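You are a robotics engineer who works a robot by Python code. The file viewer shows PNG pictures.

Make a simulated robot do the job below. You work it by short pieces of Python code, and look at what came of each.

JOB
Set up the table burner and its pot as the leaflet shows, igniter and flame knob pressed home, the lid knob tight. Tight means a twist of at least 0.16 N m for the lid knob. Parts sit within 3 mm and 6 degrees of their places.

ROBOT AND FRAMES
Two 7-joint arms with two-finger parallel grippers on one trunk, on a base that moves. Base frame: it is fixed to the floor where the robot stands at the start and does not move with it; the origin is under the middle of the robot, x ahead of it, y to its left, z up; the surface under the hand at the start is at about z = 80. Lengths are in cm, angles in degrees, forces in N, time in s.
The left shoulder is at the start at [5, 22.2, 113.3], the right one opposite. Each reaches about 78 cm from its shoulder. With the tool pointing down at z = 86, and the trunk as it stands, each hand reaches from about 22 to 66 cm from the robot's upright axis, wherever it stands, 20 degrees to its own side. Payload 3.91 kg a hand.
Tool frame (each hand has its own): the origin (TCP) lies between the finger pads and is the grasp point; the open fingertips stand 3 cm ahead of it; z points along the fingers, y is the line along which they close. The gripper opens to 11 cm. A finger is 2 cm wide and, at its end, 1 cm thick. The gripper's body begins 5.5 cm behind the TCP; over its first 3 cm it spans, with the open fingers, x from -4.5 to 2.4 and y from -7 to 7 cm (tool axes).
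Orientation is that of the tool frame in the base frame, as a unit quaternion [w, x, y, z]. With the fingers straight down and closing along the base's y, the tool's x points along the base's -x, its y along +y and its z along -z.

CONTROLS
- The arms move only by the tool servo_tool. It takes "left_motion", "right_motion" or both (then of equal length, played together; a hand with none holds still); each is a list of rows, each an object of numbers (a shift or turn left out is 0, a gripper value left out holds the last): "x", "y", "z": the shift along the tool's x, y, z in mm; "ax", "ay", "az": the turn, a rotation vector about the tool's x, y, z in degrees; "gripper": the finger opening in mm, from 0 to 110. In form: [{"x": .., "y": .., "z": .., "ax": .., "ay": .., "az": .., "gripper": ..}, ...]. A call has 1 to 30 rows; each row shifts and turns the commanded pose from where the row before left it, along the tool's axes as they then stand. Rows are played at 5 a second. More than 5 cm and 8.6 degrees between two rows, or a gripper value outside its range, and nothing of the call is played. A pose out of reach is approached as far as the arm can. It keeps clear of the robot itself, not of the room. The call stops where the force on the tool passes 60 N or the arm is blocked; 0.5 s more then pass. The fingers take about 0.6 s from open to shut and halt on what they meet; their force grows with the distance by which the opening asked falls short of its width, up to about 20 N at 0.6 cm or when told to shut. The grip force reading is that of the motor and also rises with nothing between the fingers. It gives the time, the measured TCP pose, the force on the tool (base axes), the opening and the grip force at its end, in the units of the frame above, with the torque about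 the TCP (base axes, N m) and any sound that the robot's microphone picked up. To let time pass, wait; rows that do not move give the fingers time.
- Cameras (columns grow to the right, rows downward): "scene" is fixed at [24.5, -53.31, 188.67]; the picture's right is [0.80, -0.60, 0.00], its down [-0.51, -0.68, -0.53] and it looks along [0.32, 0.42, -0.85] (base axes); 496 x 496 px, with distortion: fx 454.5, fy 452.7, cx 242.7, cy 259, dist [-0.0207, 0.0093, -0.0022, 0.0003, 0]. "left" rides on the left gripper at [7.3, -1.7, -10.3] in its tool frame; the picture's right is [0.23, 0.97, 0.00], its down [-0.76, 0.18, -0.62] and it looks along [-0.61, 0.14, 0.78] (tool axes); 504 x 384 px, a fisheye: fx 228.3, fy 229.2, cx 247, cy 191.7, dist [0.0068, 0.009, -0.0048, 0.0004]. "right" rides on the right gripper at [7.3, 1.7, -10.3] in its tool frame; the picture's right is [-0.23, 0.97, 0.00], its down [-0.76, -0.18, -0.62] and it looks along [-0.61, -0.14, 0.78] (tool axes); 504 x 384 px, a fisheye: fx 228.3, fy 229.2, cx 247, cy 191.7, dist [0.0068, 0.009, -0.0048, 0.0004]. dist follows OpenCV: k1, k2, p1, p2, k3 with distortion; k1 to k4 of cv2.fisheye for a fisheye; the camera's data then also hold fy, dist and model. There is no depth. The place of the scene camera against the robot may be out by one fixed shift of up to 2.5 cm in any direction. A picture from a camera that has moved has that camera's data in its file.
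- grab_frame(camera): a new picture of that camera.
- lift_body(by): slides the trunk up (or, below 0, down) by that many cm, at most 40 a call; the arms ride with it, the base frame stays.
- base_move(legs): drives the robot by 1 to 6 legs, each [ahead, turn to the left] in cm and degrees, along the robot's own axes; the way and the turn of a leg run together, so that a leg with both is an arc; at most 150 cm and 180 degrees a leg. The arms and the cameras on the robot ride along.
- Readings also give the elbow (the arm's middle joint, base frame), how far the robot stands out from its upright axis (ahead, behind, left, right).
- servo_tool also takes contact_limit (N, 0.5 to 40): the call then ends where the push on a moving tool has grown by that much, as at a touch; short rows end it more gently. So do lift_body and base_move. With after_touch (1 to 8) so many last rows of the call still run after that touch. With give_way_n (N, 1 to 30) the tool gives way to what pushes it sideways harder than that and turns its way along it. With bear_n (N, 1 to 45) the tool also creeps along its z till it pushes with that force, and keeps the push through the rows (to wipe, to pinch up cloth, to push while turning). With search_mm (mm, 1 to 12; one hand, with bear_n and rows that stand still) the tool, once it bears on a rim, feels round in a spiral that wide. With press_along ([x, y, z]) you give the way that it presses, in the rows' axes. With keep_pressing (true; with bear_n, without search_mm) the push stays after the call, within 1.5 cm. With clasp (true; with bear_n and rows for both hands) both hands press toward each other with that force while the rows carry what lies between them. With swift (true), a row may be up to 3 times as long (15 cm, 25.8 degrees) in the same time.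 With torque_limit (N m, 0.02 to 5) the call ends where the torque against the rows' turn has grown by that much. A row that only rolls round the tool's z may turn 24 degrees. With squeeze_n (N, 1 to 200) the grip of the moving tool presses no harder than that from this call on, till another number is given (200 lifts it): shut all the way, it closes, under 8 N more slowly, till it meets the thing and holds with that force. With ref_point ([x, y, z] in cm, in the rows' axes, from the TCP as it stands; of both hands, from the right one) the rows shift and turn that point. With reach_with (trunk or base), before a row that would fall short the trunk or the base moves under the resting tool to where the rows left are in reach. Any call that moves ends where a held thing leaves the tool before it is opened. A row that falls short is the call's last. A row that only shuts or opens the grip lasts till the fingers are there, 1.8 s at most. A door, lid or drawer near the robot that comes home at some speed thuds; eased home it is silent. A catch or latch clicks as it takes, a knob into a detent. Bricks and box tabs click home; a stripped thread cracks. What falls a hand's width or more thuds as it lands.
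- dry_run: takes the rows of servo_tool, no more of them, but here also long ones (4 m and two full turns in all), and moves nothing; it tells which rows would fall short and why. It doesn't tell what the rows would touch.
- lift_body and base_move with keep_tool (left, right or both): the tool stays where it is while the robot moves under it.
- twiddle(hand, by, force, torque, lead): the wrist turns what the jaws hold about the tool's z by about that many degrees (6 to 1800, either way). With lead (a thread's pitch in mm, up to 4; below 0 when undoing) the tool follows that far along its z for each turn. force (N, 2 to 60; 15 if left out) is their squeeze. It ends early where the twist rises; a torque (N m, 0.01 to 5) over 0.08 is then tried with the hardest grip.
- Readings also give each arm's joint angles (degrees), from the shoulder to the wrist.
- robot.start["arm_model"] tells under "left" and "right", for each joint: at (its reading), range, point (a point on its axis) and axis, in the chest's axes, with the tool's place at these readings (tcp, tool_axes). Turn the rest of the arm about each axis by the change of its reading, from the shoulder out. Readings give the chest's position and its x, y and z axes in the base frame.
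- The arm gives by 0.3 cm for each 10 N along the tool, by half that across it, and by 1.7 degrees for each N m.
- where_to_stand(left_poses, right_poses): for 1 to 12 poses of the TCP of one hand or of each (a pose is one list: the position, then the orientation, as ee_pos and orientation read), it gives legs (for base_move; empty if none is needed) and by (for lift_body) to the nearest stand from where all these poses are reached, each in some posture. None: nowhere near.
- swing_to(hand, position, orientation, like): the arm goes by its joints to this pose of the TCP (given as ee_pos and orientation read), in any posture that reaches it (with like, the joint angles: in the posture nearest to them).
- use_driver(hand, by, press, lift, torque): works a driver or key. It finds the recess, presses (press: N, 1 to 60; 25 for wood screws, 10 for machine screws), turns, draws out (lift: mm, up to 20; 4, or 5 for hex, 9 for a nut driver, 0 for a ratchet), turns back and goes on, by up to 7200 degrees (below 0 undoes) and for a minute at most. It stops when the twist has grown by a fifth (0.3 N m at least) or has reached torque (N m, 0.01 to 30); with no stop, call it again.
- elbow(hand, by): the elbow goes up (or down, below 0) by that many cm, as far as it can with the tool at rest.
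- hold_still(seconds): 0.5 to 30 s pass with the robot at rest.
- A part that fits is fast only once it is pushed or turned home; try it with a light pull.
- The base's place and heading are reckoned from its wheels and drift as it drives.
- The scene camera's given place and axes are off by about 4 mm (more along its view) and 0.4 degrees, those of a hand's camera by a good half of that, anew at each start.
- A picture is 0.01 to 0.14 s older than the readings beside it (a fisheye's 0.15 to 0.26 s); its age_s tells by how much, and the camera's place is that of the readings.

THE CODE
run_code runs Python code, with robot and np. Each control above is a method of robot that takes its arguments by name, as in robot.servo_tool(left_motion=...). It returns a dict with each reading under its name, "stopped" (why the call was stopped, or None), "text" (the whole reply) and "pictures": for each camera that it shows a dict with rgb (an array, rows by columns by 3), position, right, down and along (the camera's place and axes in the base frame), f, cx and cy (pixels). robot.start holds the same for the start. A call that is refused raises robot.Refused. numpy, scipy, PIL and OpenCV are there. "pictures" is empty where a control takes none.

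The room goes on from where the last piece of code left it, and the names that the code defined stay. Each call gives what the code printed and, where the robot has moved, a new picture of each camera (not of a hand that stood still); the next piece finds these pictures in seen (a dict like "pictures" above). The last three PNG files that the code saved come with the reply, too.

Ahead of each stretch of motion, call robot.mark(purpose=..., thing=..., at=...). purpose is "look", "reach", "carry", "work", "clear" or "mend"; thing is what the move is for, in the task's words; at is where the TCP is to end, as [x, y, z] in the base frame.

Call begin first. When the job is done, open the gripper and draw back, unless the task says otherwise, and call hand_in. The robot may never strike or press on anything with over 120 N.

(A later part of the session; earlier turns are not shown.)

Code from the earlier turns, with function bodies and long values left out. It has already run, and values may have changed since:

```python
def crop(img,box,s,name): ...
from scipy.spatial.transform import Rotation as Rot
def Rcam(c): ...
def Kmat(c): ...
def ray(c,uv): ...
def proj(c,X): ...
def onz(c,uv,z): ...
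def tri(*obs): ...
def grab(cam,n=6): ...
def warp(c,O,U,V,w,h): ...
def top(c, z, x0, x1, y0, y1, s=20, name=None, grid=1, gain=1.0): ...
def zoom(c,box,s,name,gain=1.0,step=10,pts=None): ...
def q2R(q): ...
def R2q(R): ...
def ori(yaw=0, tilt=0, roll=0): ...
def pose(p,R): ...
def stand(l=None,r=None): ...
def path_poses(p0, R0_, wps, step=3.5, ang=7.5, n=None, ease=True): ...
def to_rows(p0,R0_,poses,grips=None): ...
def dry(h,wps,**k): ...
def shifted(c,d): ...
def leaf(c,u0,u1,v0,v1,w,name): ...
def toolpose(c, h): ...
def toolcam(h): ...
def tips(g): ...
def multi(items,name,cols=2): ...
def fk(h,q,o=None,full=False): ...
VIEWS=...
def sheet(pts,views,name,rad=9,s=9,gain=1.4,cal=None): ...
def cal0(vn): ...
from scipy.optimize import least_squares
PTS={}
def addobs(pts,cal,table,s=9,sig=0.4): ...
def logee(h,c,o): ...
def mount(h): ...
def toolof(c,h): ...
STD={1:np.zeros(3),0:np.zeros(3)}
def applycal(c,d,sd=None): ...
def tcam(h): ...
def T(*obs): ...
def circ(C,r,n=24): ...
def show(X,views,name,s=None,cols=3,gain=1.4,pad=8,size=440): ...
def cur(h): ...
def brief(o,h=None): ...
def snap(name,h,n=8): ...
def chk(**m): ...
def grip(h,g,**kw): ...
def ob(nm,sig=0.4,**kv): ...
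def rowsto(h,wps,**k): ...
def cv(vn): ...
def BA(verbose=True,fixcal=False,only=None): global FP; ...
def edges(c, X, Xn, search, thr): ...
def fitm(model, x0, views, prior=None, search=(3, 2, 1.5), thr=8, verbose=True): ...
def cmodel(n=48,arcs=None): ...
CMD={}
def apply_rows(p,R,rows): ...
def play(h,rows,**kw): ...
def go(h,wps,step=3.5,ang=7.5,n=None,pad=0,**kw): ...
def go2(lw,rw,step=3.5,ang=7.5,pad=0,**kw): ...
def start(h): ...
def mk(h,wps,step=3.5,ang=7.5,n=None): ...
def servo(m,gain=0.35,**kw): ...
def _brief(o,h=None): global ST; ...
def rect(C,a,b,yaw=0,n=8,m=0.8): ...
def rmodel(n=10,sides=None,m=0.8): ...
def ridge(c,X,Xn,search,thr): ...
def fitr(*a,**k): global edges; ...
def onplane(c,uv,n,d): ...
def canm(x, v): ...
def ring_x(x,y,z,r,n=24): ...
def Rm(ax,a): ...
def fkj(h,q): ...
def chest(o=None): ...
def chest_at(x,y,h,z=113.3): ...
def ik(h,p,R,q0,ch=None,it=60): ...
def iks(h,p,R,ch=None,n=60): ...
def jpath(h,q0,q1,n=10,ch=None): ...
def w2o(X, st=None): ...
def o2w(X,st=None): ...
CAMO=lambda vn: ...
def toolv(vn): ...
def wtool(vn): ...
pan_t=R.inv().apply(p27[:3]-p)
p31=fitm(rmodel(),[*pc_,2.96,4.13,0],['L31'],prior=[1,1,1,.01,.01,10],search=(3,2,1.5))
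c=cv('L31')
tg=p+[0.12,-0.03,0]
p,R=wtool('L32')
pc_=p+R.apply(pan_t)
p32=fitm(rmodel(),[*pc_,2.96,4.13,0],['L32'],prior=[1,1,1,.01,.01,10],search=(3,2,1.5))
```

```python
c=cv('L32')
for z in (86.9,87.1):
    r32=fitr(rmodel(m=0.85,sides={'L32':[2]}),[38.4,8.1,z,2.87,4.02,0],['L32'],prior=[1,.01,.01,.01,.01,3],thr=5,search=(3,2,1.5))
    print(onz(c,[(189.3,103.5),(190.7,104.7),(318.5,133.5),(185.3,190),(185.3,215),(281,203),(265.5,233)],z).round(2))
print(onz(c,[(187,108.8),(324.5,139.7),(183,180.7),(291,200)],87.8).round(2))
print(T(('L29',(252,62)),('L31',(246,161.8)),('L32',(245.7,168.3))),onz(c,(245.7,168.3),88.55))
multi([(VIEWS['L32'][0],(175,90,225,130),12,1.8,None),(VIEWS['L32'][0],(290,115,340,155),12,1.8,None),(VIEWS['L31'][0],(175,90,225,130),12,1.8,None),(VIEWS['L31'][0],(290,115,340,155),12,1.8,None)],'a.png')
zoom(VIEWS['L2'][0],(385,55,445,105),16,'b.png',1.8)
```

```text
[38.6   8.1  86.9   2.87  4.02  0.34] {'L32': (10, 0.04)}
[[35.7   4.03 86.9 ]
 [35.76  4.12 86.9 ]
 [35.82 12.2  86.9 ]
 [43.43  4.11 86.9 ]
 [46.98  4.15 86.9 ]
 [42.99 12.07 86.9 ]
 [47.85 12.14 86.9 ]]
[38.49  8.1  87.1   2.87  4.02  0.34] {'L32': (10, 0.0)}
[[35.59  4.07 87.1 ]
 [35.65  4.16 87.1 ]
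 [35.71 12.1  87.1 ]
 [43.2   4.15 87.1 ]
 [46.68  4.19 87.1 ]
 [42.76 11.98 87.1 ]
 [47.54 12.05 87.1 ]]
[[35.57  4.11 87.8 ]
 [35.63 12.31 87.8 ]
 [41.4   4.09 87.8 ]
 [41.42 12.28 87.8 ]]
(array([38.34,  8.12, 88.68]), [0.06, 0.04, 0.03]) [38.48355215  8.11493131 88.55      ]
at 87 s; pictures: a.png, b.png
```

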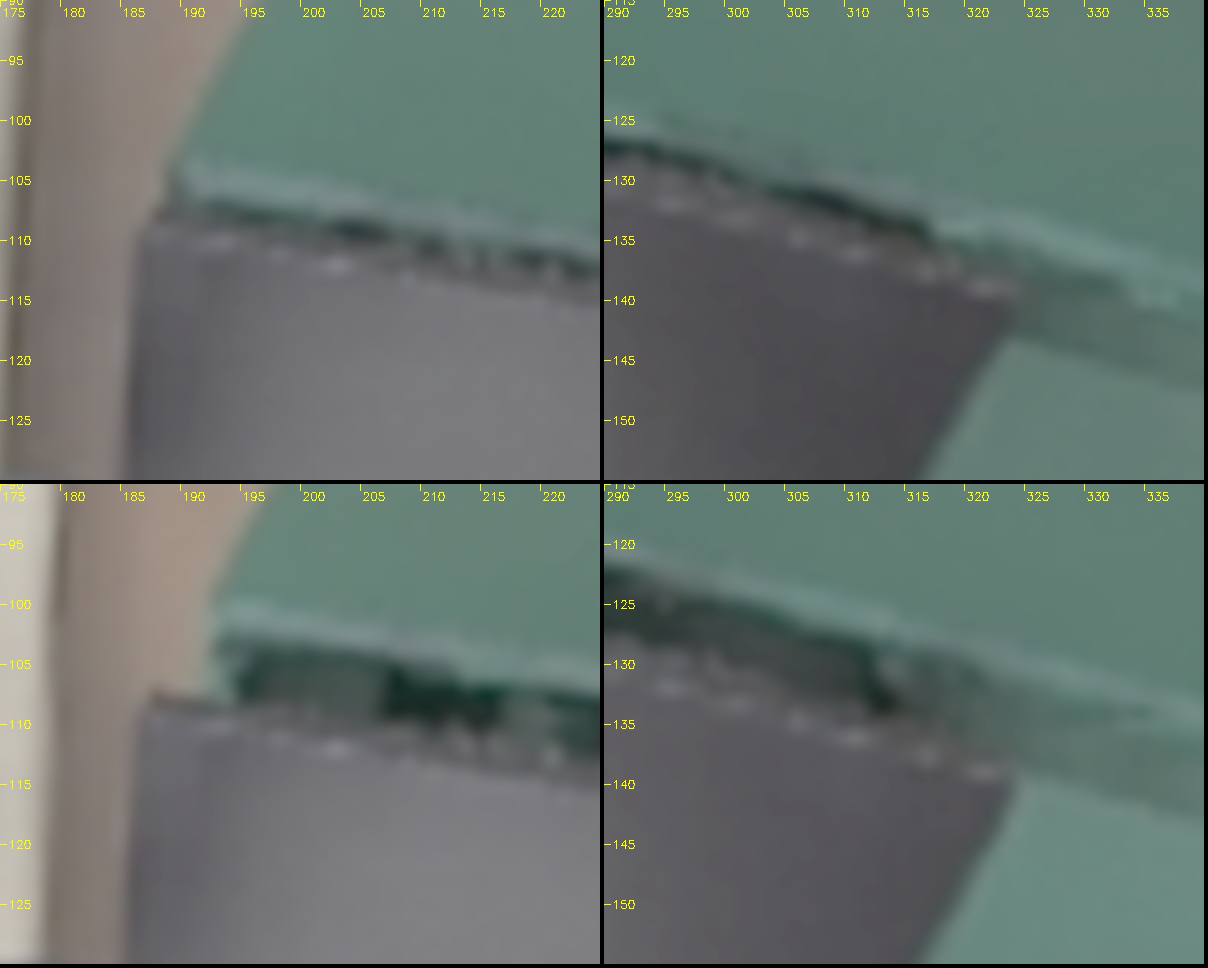

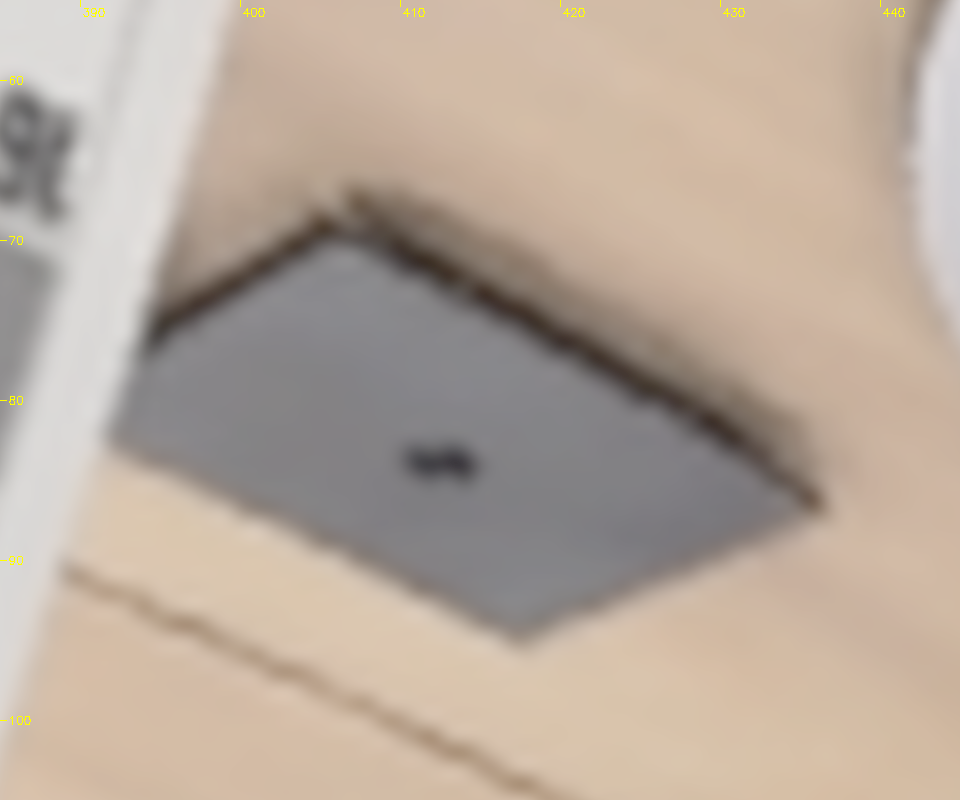

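```python
def wrow(h,d,R=None):
    R=R or start(h)[1]; v=R.inv().apply(np.array(d,float))*10
    return dict(x=float(v[0]),y=float(v[1]),z=float(v[2]))
dn=[float(a) for a in cur('left')[1].inv().apply([0,0,-1])]
robot.mark(purpose='work',thing='valve panel',at=[37.5,8.1,89.8])
o=play('left',[wrow('left',[-0.03,-0.03,0])]*4+[{'x':0.0}]*5,bear_n=3,press_along=dn)
snap('L33','left')
p,R=wtool('L33'); pc_=p+R.apply(pan_t); print('panel',pc_)
p33=fitm(rmodel(),[*pc_,2.96,4.13,0],['L33'],prior=[1,1,1,.01,.01,10],search=(3,2,1.5))
show(rect(p33[:3],*p33[3:])[0],['L33'],'a.png',pad=20,size=900,gain=1.6)
```

```text
t=89.2
 left p=[37.47, 8.13, 90.26] F=[-0.5, 0.4, 0.6] M=[0.04, 0.02, -0.01] gap=8.13 gf=20.2 q=[90.9, 57.5, -100.0, 116.0, 81.2, -90.0, 148.2]
  cam left [37.41  8.02 90.29] [ 0.173 -0.001 -0.985] -0.6
panel [38.28779838  8.01798247 87.8176504 ]
[38.3   8.   87.76  2.96  4.13  0.18] {'L33': (39, 0.19)}
at 89 s; pictures: scene, a.png
```

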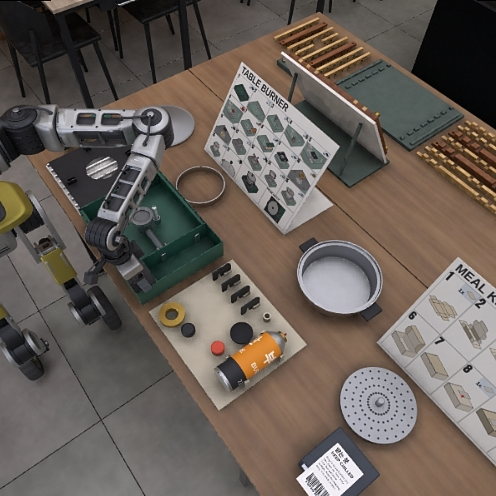

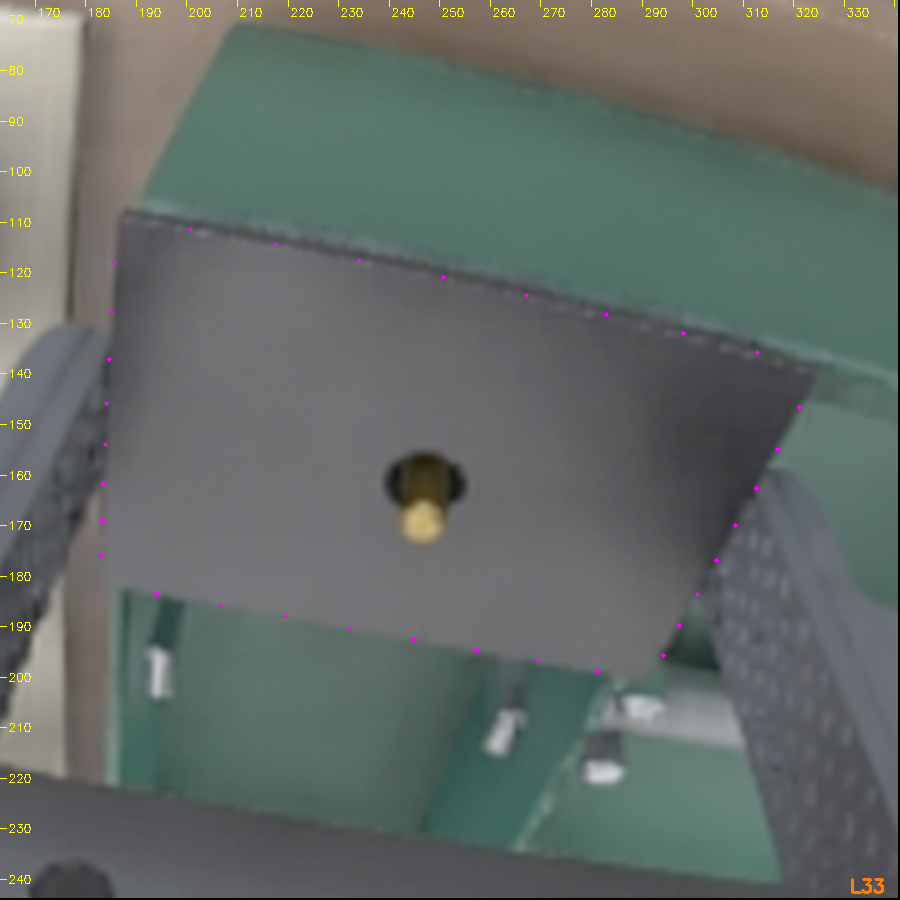

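```python
c=cv('L33')
for z in (86.9,87.1):
    print(onz(c,[(190.5,105.3),(191.7,106.5),(335,139.8),(186,190),(186,215),(282,203),(266.5,233)],z).round(2))
print(onz(c,[(187,108.8),(324.5,139.7),(183,180.7),(291,200)],87.78).round(2))
print(onz(c,(246.7,169.3),88.6),onz(c,(247.2,161.8),87.78))
multi([(VIEWS['L33'][0],(175,90,225,130),12,1.8,None),(VIEWS['L33'][0],(290,115,340,155),12,1.8,None),(VIEWS['L33'][0],(170,170,220,225),10,1.8,None),(VIEWS['L33'][0],(255,180,305,235),10,1.8,None)],'a.png')
snap('S33','scene'); zoom(VIEWS['S33'][0],(110,250,175,310),14,'b.png',1.7)
```

```text
[[35.55  3.92 86.9 ]
 [35.62  4.   86.9 ]
 [35.66 13.26 86.9 ]
 [43.18  3.98 86.9 ]
 [46.73  4.03 86.9 ]
 [42.71 11.96 86.9 ]
 [47.6  12.07 86.9 ]]
[[35.44  3.96 87.1 ]
 [35.51  4.04 87.1 ]
 [35.55 13.15 87.1 ]
 [42.94  4.01 87.1 ]
 [46.44  4.07 87.1 ]
 [42.48 11.87 87.1 ]
 [47.29 11.97 87.1 ]]
[[35.32  3.91 87.78]
 [35.37 12.11 87.78]
 [41.17  3.89 87.78]
 [41.18 12.09 87.78]]
[38.23471919  7.98167652 88.6       ] [38.33127077  8.00700828 87.78      ]
at 89 s; pictures: a.png, b.png
```

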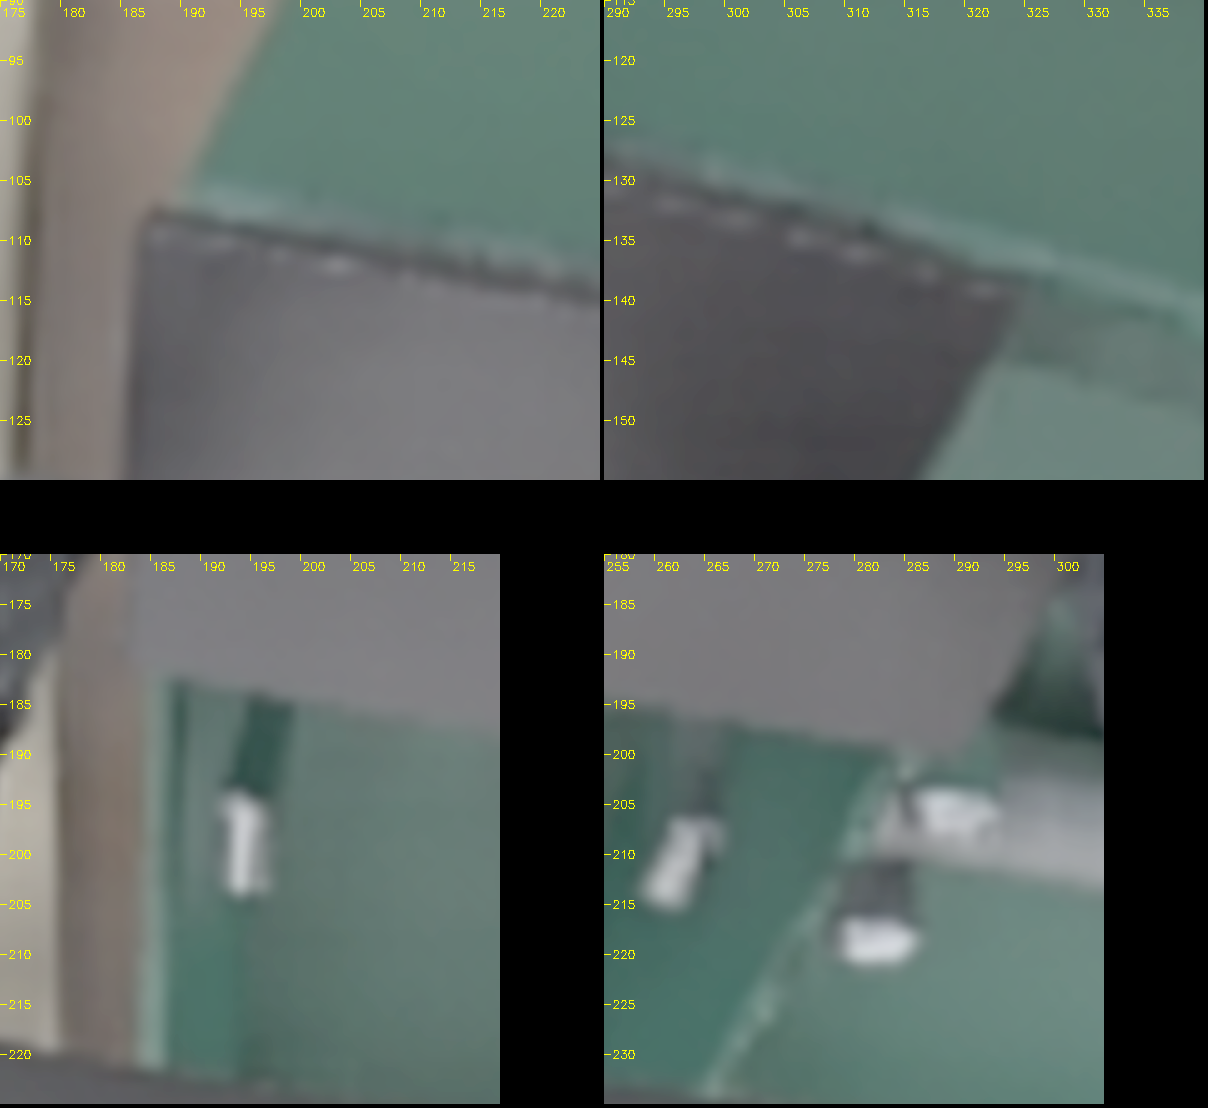

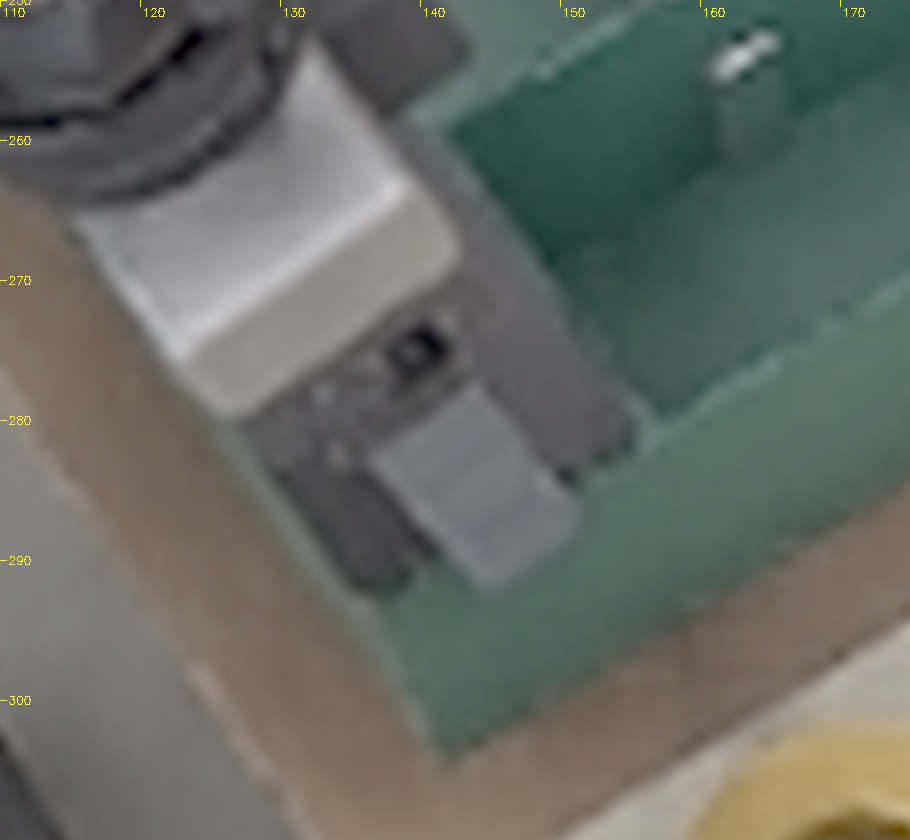

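```python
o=play('left',[wrow('left',[0.06,0,0])]*2+[{'x':0.0},{'gripper':92},{'x':0.0}])
snap('L34','left')
p34=fitm(rmodel(),[38.4,8.0,87.3,2.96,4.13,0],['L34'],prior=[1,1,1,.01,.01,10],search=(4,3,2,1.5))
show(rect(p34[:3],*p34[3:])[0],['L34'],'a.png',pad=20,size=1000,gain=1.6)
snap('S34','scene'); zoom(VIEWS['S34'][0],(110,250,175,310),12,'b.png',1.7)
```

```text
t=90.5
 left p=[37.46, 8.15, 90.23] F=[0.0, 1.0, 0.3] M=[-0.01, -0.02, -0.01] gap=9.2 gf=0.0 q=[90.8, 57.6, -100.2, 116.1, 80.7, -90.0, 148.5]
  cam left [37.48  8.02 90.21] [ 0.177 -0.004 -0.984] -0.5
   err vs cmd [-0.05 -0.   -0.08] [-0.19 -0.23  0.11]
[38.54  8.1  87.2   2.96  4.27  0.51] {'L34': (36, 0.33)}
at 91 s; pictures: scene, left, a.png, b.png
```

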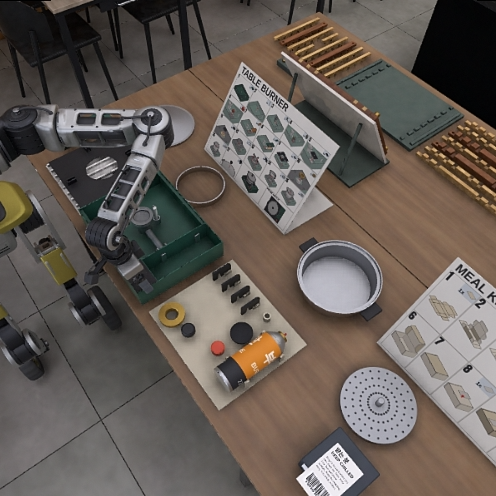

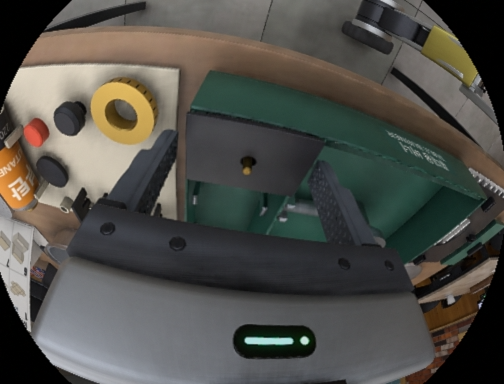

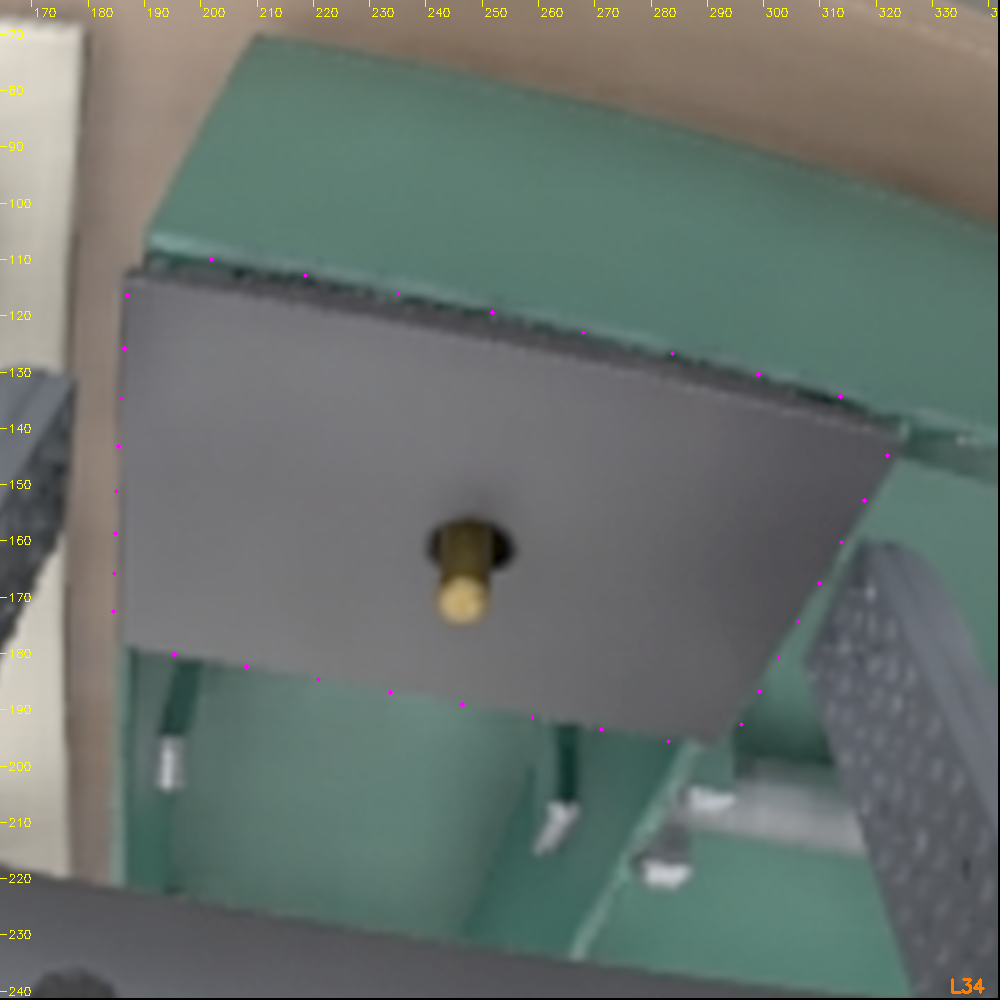

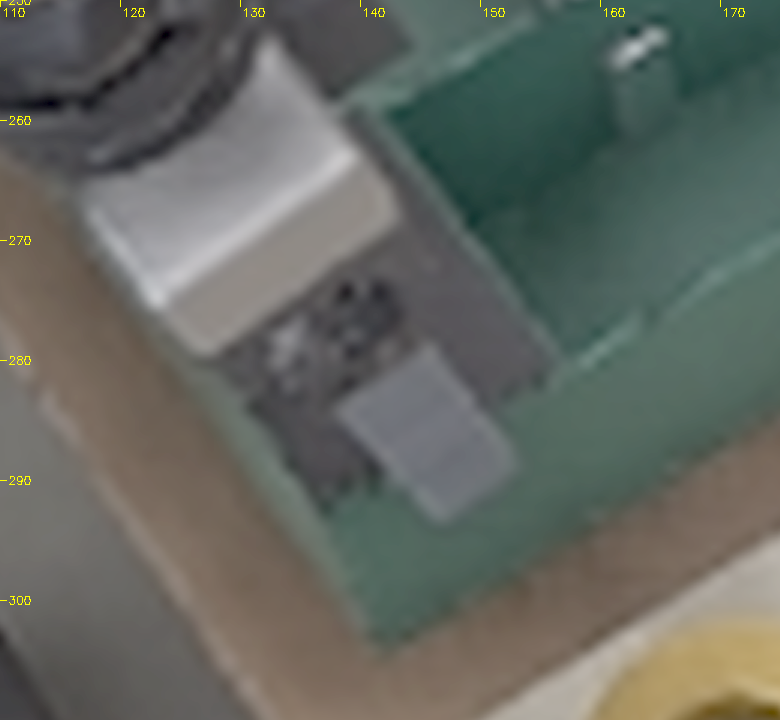

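```python
def pnp(vn,uv,X,x0):
    c=cv(vn); X=np.array(X,float)
    f=lambda x:(proj(c,Rot.from_rotvec(np.radians(x[3:])).apply(X)+x[:3])-uv).ravel()
    s=least_squares(f,x0); Y=Rot.from_rotvec(np.radians(s.x[3:])).apply(X)+s.x[:3]
    print(s.x.round(2),'res',s.fun.round(1)); print(Y.round(2)); return s.x
XP=[[-2.93,-4.1,0],[-2.93,4.1,0],[2.93,-4.1,0],[2.93,4.1,0],[0,0,0]]
pnp('L33',[(187,108.8),(324.5,139.7),(183,180.7),(291,200),(247.2,161.8)],XP,[38.4,8,87.5,0,0,0])
pnp('L34',[(186.5,113.3),(325,143),(186,178.5),(291.5,196),(248,161)],XP,[38.4,8,87.5,0,0,0])
print(onz(cv('L34'),[(190.5,105.3),(335,139.8)],87.0))
multi([(VIEWS['L34'][0],(175,90,225,130),12,1.8,None),(VIEWS['L34'][0],(290,115,340,155),12,1.8,None),(VIEWS['L34'][0],(170,160,220,200),12,1.8,None),(VIEWS['L34'][0],(265,175,315,215),12,1.8,None)],'a.png')
```

```text
[38.28  8.   87.78  0.1   0.17 -0.15] res [-0.   0.3  0.1  0.   0.   0.1 -0.2  0.3  0.1 -0.7]
[[35.33  3.91 87.78]
 [35.36 12.11 87.8 ]
 [41.19  3.89 87.76]
 [41.22 12.09 87.78]
 [38.28  8.   87.78]]
[38.48  8.05 87.55 -0.14  6.13  0.74] res [ 0.1  0.3  0.1 -0.4 -0.1 -0.5 -0.1  0.3  0.   0.3]
[[35.62  3.92 87.87]
 [35.51 12.12 87.86]
 [41.45  3.99 87.24]
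 [41.34 12.19 87.23]
 [38.48  8.05 87.55]]
[[35.5435648   3.92368236 87.        ]
 [35.61657995 13.11376194 87.        ]]
at 91 s; pictures: a.png
```

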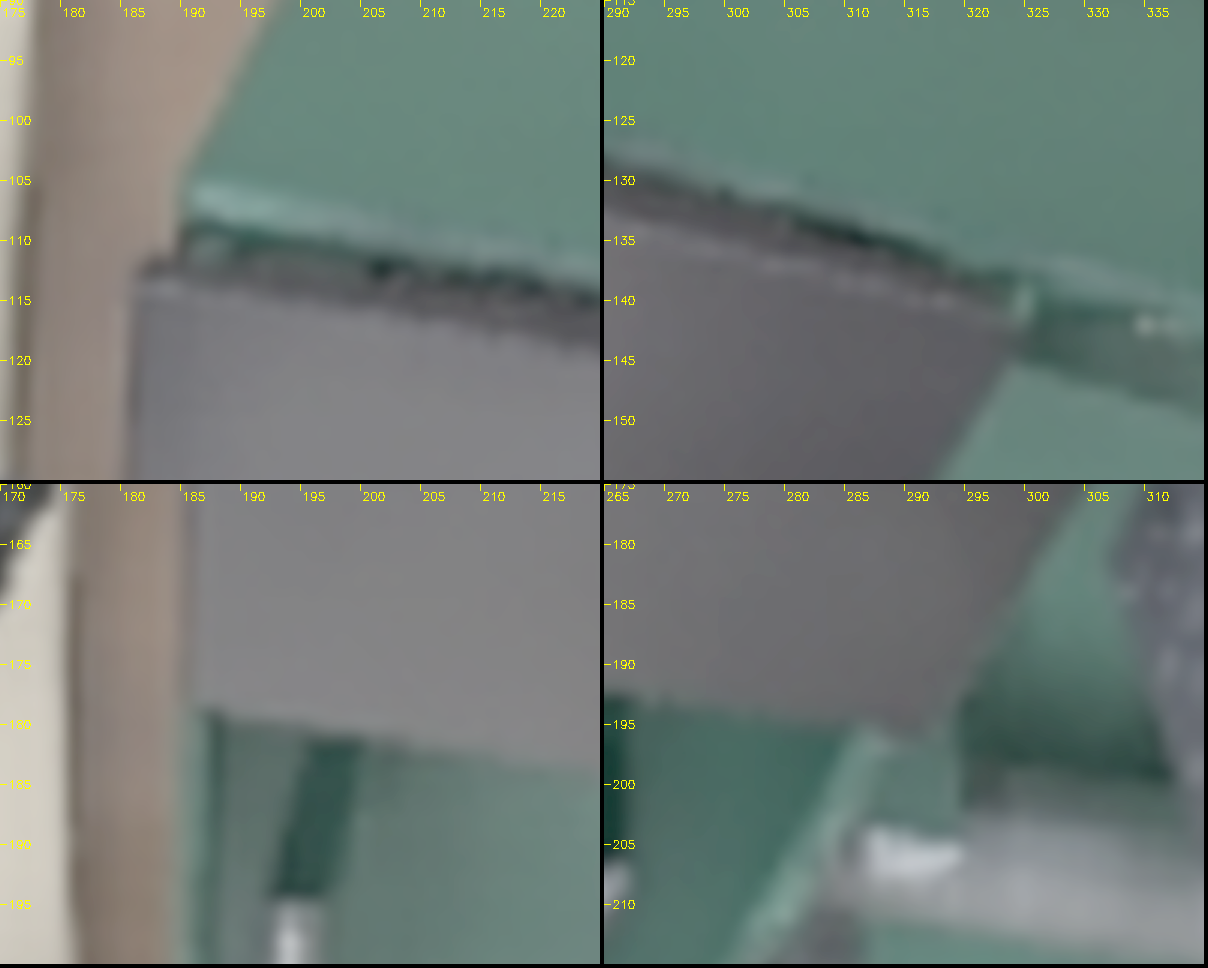

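```python
robot.mark(purpose='mend',thing='valve panel',at=[36.7,8.1,90.4])
p,R=start('left')
o=go('left',[(p+[0,0,1.5],R),(p+[-0.9,0.1,1.5],R,45),(p+[-0.9,0.1,1.1],R,45)],step=0.6)
dn=[float(a) for a in cur('left')[1].inv().apply([0,0,-1])]
o=play('left',[{'x':0.0}]*4+[wrow('left',[0.05,0,0])]*4+[{'x':0.0}]*6,bear_n=4,press_along=dn)
snap('L35','left'); p,R=wtool('L35'); print('low corner',p+R.apply([0.95,0,3.04]))
zoom(VIEWS['L35'][0],(160,80,350,230),6,'a.png',1.6)
```

```text
t=92.0
 left p=[36.68, 8.18, 91.29] F=[-0.2, 0.0, 1.1] M=[0.01, 0.01, -0.03] gap=4.52 gf=0.1 q=[91.5, 56.6, -98.8, 116.8, 82.1, -91.7, 149.9]
  cam left [36.72  8.26 91.44] [ 0.177 -0.004 -0.984] -0.5
   err vs cmd [0.1  0.13 0.08] [-0.11 -0.13  0.08]
t=95.0
 left p=[36.89, 8.18, 90.67] F=[0.5, 0.2, 4.4] M=[0.1, 0.0, 0.0] gap=4.53 gf=0.5 q=[90.6, 56.8, -99.1, 116.4, 81.1, -90.9, 149.6]
  cam left [36.77  8.31 90.64] [ 0.176 -0.004 -0.984] -0.4
low corner [36.75714505  8.25047279 87.47955074]
at 95 s; pictures: scene, left, a.png
```

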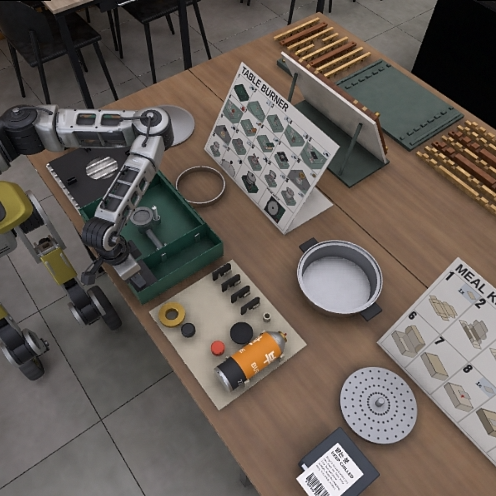

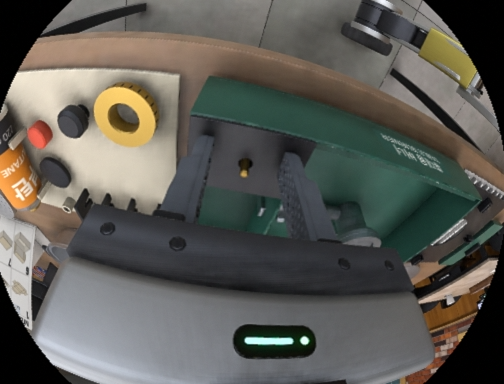

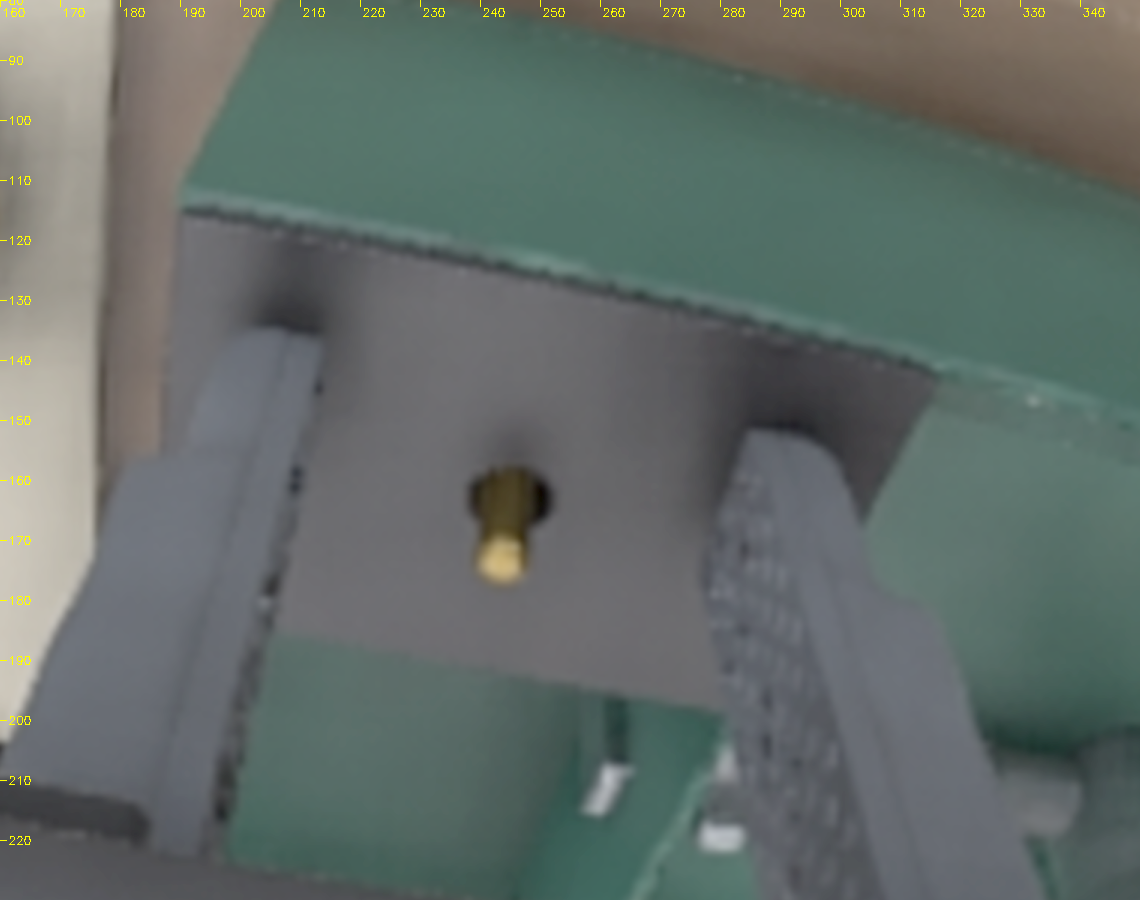

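```python
pnp('L35',[(190.3,116),(316.5,143),(245,163)],[XP[0],XP[1],XP[4]],[38.4,8,87.3,0,0,0])
robot.mark(purpose='clear',thing='valve panel',at=[37.5,8.3,101])
p,R=start('left')
o=go('left',[(p+[0,0,3],R),([37.5,8.3,101],ori(-65))],ang=8.4)
snap('L36','left'); snap('S36','scene')
def tmodel(n=10,m=0.8,sides=None):
    def f(x,v):
        X,Xn=rect([0,0,0],x[3],x[4],0,n,m); Q=Rot.from_rotvec(np.radians([x[6],x[7],0]))*Rot.from_euler('z',x[5],degrees=True)
        X,Xn=Q.apply(X)+x[:3],Q.apply(Xn)+x[:3]
        if sides and v in sides:
            k=np.concatenate([np.arange(n)+n*s for s in sides[v]]); return X[k],Xn[k]
        return X,Xn
    return f
p36=fitm(tmodel(),[38.45,8.1,87.25,2.93,4.1,0,0,0],['L36'],prior=[1,1,1,.005,.005,5,10,10])
show(tmodel()(p36,'')[0],['L36','S36'],'a.png',pad=20,size=650,gain=1.6)
```

```text
[38.45  8.28 87.4  -4.81  0.8  -2.62] res [-0.  0.  0.  0.  0. -0.]
[[35.34  4.33 87.78]
 [35.71 12.5  87.09]
 [38.45  8.28 87.4 ]]
t=97.2
 left p=[37.61, 8.01, 100.8] F=[-0.3, -0.9, -0.4] M=[-0.01, 0.01, 0.0] gap=4.52 gf=0.1 q=[100.1, 63.0, -89.2, 114.2, 98.5, -97.0, 76.5]
  cam left [ 37.68   8.04 100.95] [-0.002  0.002 -1.   ] -65.1
   err vs cmd [ 0.18 -0.26 -0.05] [ 0.13  0.14 -0.11]
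[38.61  8.15 87.51  2.93  4.1  -0.62  0.37 -0.99] {'L36': (32, 0.09)}
at 97 s; pictures: scene, left, a.png
```

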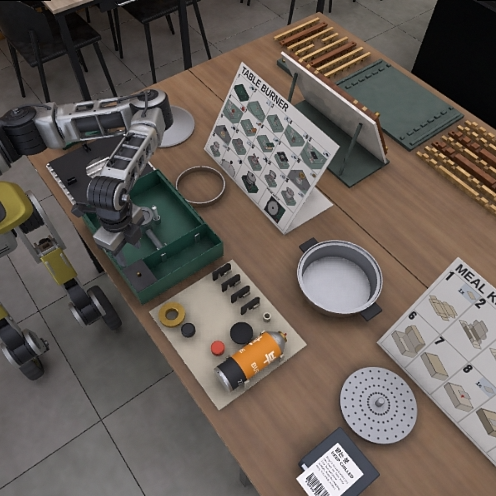

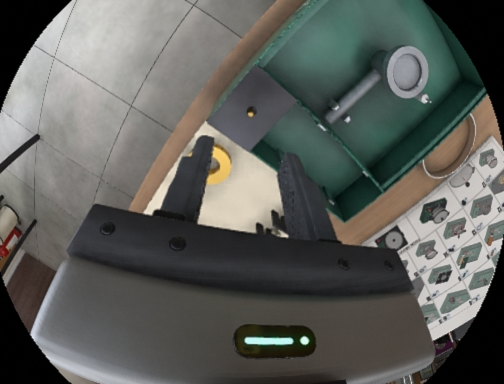

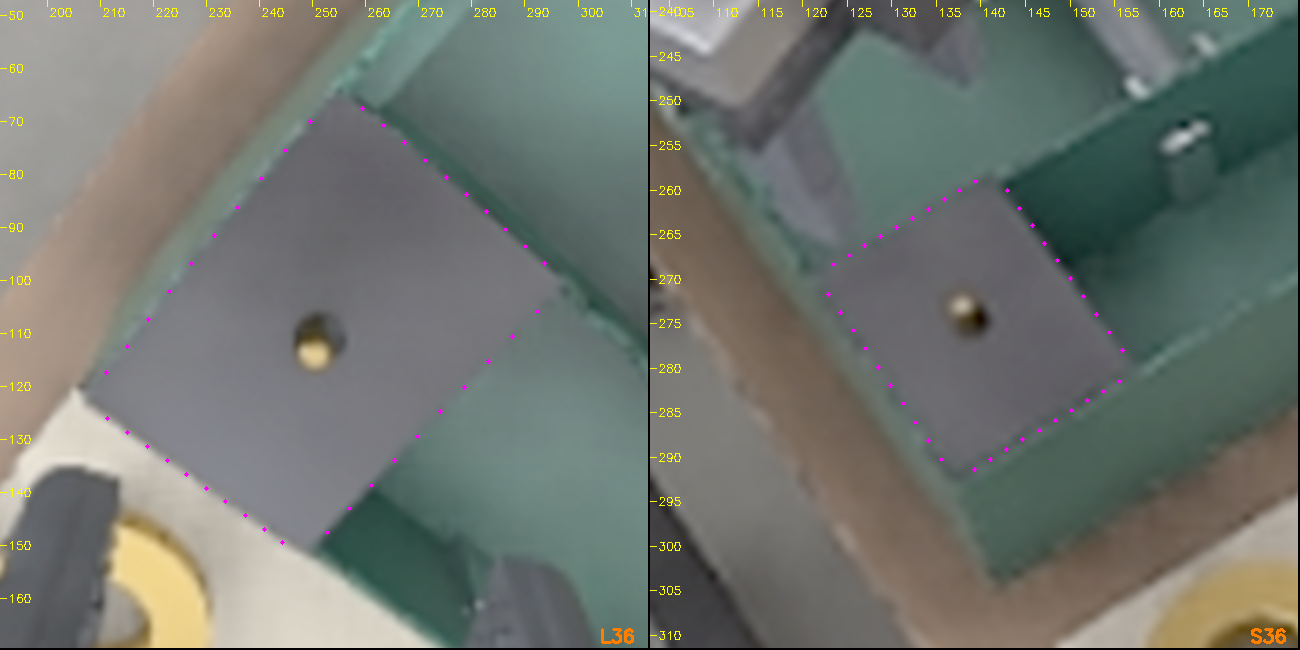

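```python
robot.mark(purpose='reach',thing='flame knob',at=[44.3,-17,84.3])
o=robot.base_move(legs=[[22,0],[0,73]]); brief(o); CMD.clear()
print(o['robot x, y, heading'],o['chest position'],o['stands out'])
STAND=3; STD[3]=STD[2].copy()
snap('L37','left'); snap('R37','right'); snap('S37','scene')
Q={k:PTS[k] for k in ['m1','m2','m4','BR','BL','f1','f2','lf']}
sheet(Q,['R37','L37'],'a.png',cal=cv,rad=9); PS={k:PTS[k].copy() for k in PTS}; CV={v:cv(v) for v in VIEWS}
show(tmodel()(p36,'')[0],['R37'],'b.png',pad=20,size=650,gain=1.6)
```

```text
t=102.3
 left p=[56.24, 38.57, 100.81] F=[-0.5, 0.4, -0.1] M=[-0.03, -0.02, 0.02] gap=4.52 gf=0.0 q=[100.0, 63.0, -89.1, 114.5, 98.4, -97.0, 76.5]
 right p=[41.17, 2.33, 100.97] F=[-0.6, -0.4, 0.1] M=[0.02, 0.01, 0.0] gap=4.85 gf=0.1 q=[98.1, 41.3, -85.3, 120.1, -79.6, 95.6, -108.8]
  cam left [ 56.22  38.58 100.71] [-0.004 -0.003 -1.   ] 7.2
  cam right [ 41.14   2.26 100.96] [-0.001 -0.002 -1.   ] -9.0
[10.83, 24.87, -17.4] [11.07, 24.89, 113.23] [44.0, 29.3, 54.1, 46.4]
at 102 s; pictures: scene, right, left, a.png, b.png
```

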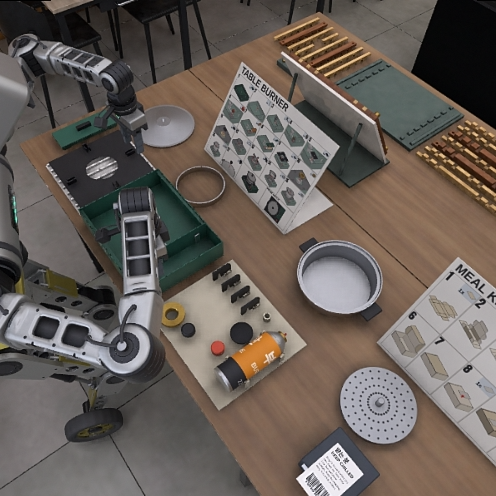

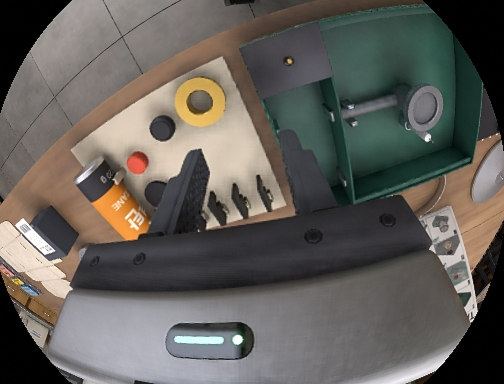

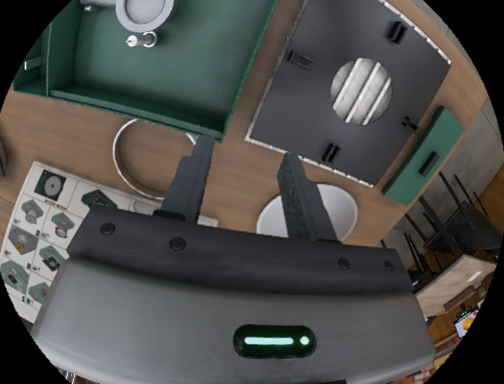

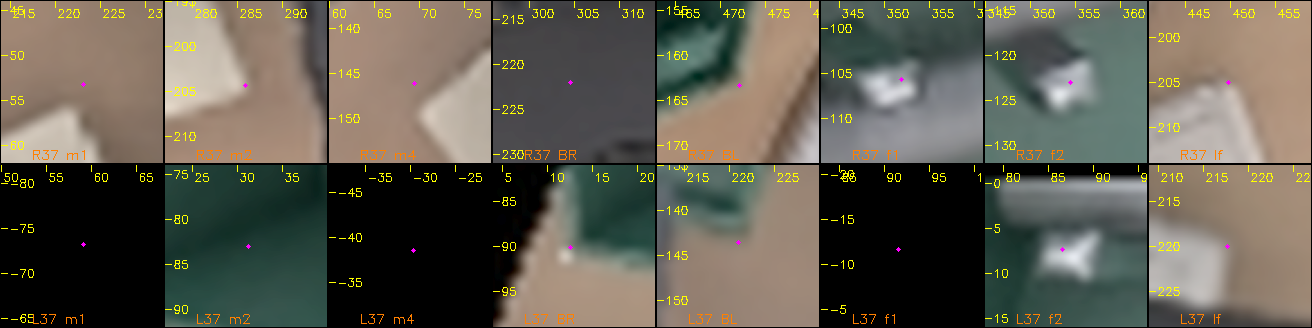

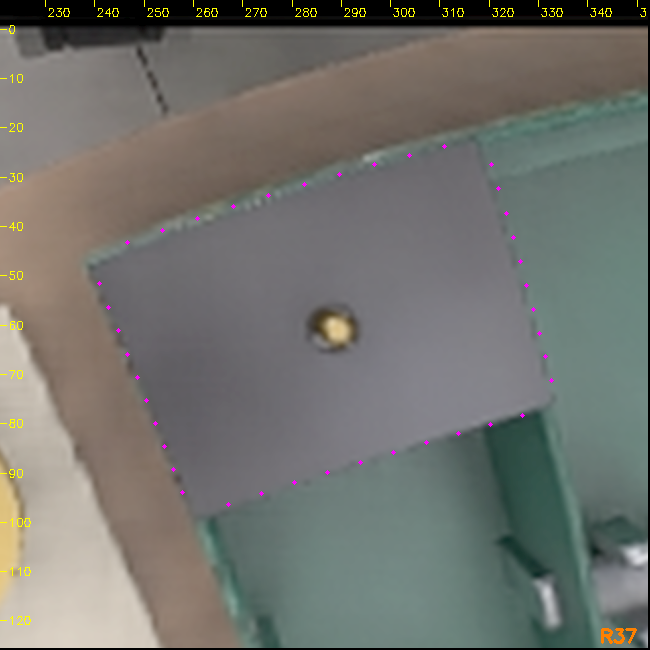

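```python
addobs(PS,lambda v:CV[v],{'R37':dict(m1=(-8,20),m2=(1,12),m4=(3,33),BL=(2,2),f1=(-11,9,.8),f2=(-2,4,.8),lf=(5,2)),'L37':dict(BR=(-10,15),BL=(12,-2),f2=(8,8,.8),lf=(1,-12))},sig=0.5)
ob('stem',R37=(289,61),R21=(290.7,62),L29=(252,62),L31=(246,161.8),L32=(245.7,168.3),L36=(250.5,113.7),S36=(138,273))
BA(); print(PTS['stem'],w2o(PTS['stem']))
X,e=T(('R0',(139.5,139.7)),('R16',(255,157.5)),('S1',(217.3,347))); print(X,e)
kx=fitm(cmodel(),[*X,1.45],['R0','R16','R11','R37','S1','L0'])
show(np.vstack([circ(kx[:3],kx[3]),circ([kx[0],kx[1],80.3],kx[3])]),['R0','R16','R11','R37','S1','L34'],'a.png',pad=8)
```

```text
rms 0.65 FP [ 0.94  0.19  3.04 80.31] [0.02 0.03 0.08 0.13]
left [-0.15 -0.14  0.22  0.09  0.42  0.04] [0.04 0.06 0.07 0.12 0.11 0.08]
right [ 0.24  0.19  0.54  0.26  0.28 -0.05] [0.03 0.06 0.09 0.14 0.1  0.08]
scene [ 0.68  0.27  1.33 -0.06 -0.07 -0.16] [0.43 0.41 0.33 0.19 0.2  0.12]
{1: array([0., 0., 0.]), 0: array([-0.06,  0.58, -0.07]), 2: array([0.33, 0.02, 0.1 ]), 3: array([ 0.3 ,  0.05, -0.25])}
bad [('S1', 'v2', array([-0.1, -1.2]))]
[38.40195064  8.16963619 88.58442621] [38.16753185  8.07764022 88.58442621]
[ 44.4  -17.53  81.85] [0.06, 0.09, 0.03]
[ 44.4  -17.53  82.07   1.65] {'R0': (48, 0.3), 'R16': (48, 0.33), 'R11': (48, 0.26), 'R37': (48, 0.39), 'S1': (48, 0.2), 'L0': (48, 0.18)}
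at 102 s; pictures: a.png
```

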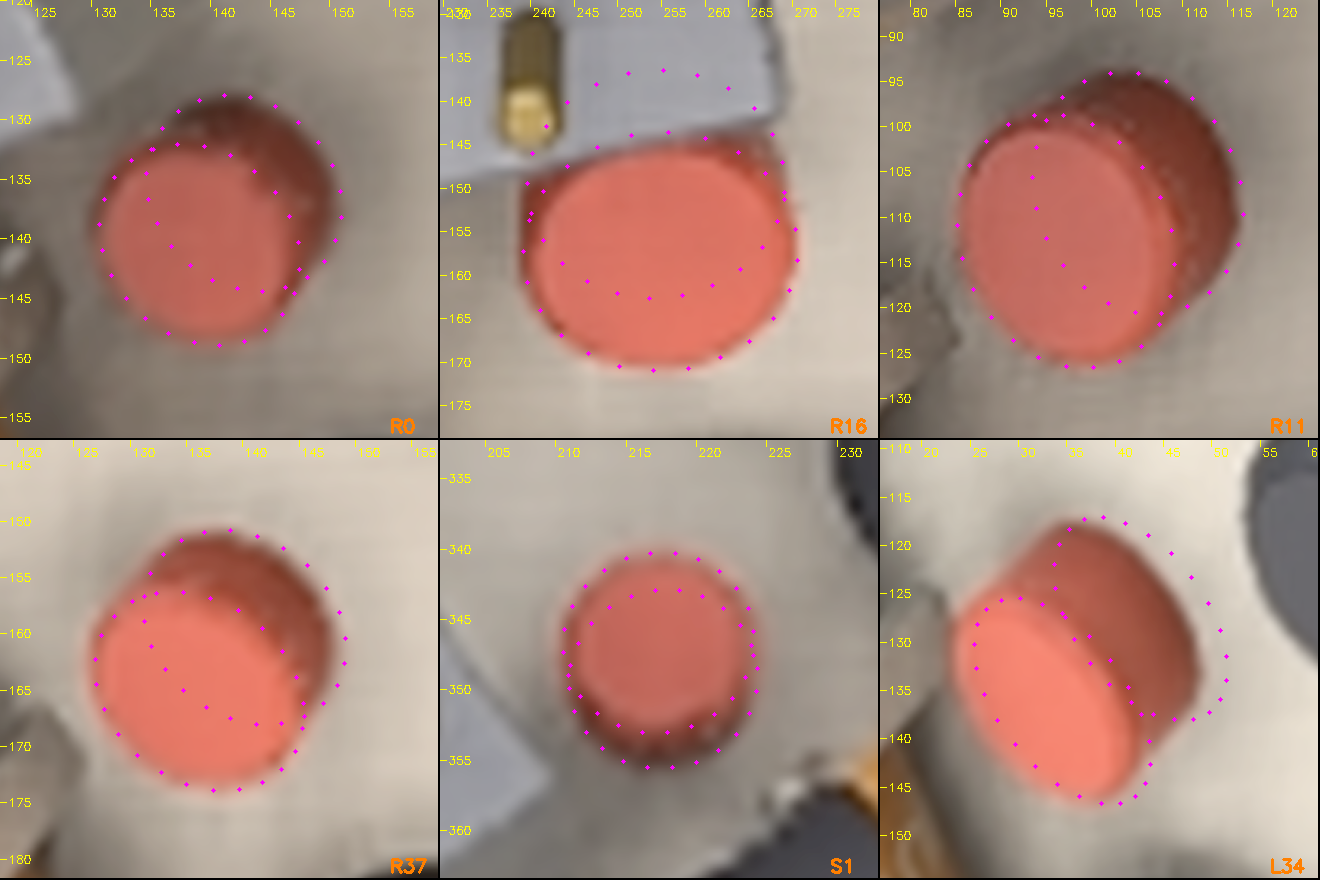

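```python
def W(x,y=None,z=None): return w2o(x if y is None else [x,y,z])
def O(yaw=0,tilt=0,roll=0): return ori(yaw-STD[STAND][2],tilt,roll)
o=go('right',[(W(44,-13,96),O(-30),44),(W(44.4,-17.53,91),O(-40),44),(W(44.4,-17.53,87.5),O(-40),44)])
snap('R38','right')
k38=fitm(cmodel(),kx,['R38'],prior=[1,1,.01,.02])
show(np.vstack([circ(k38[:3],k38[3])]),['R38'],'a.png',pad=55,size=800)
```

```text
t=104.9
 right p=[44.37, -17.32, 87.53] F=[-0.1, -0.1, -0.2] M=[0.01, -0.04, 0.02] gap=4.35 gf=0.0 q=[82.7, 60.5, -93.2, 99.6, -95.2, 81.1, -118.1]
  cam right [ 44.39 -17.34  87.57] [ 0.002  0.001 -1.   ] -39.5
   err vs cmd [0.11 0.25 0.07] [ 0.06 -0.11  0.24]
[ 44.41 -17.51  82.07   1.68] {'R38': (48, 0.14)}
at 105 s; pictures: scene, right, a.png
```

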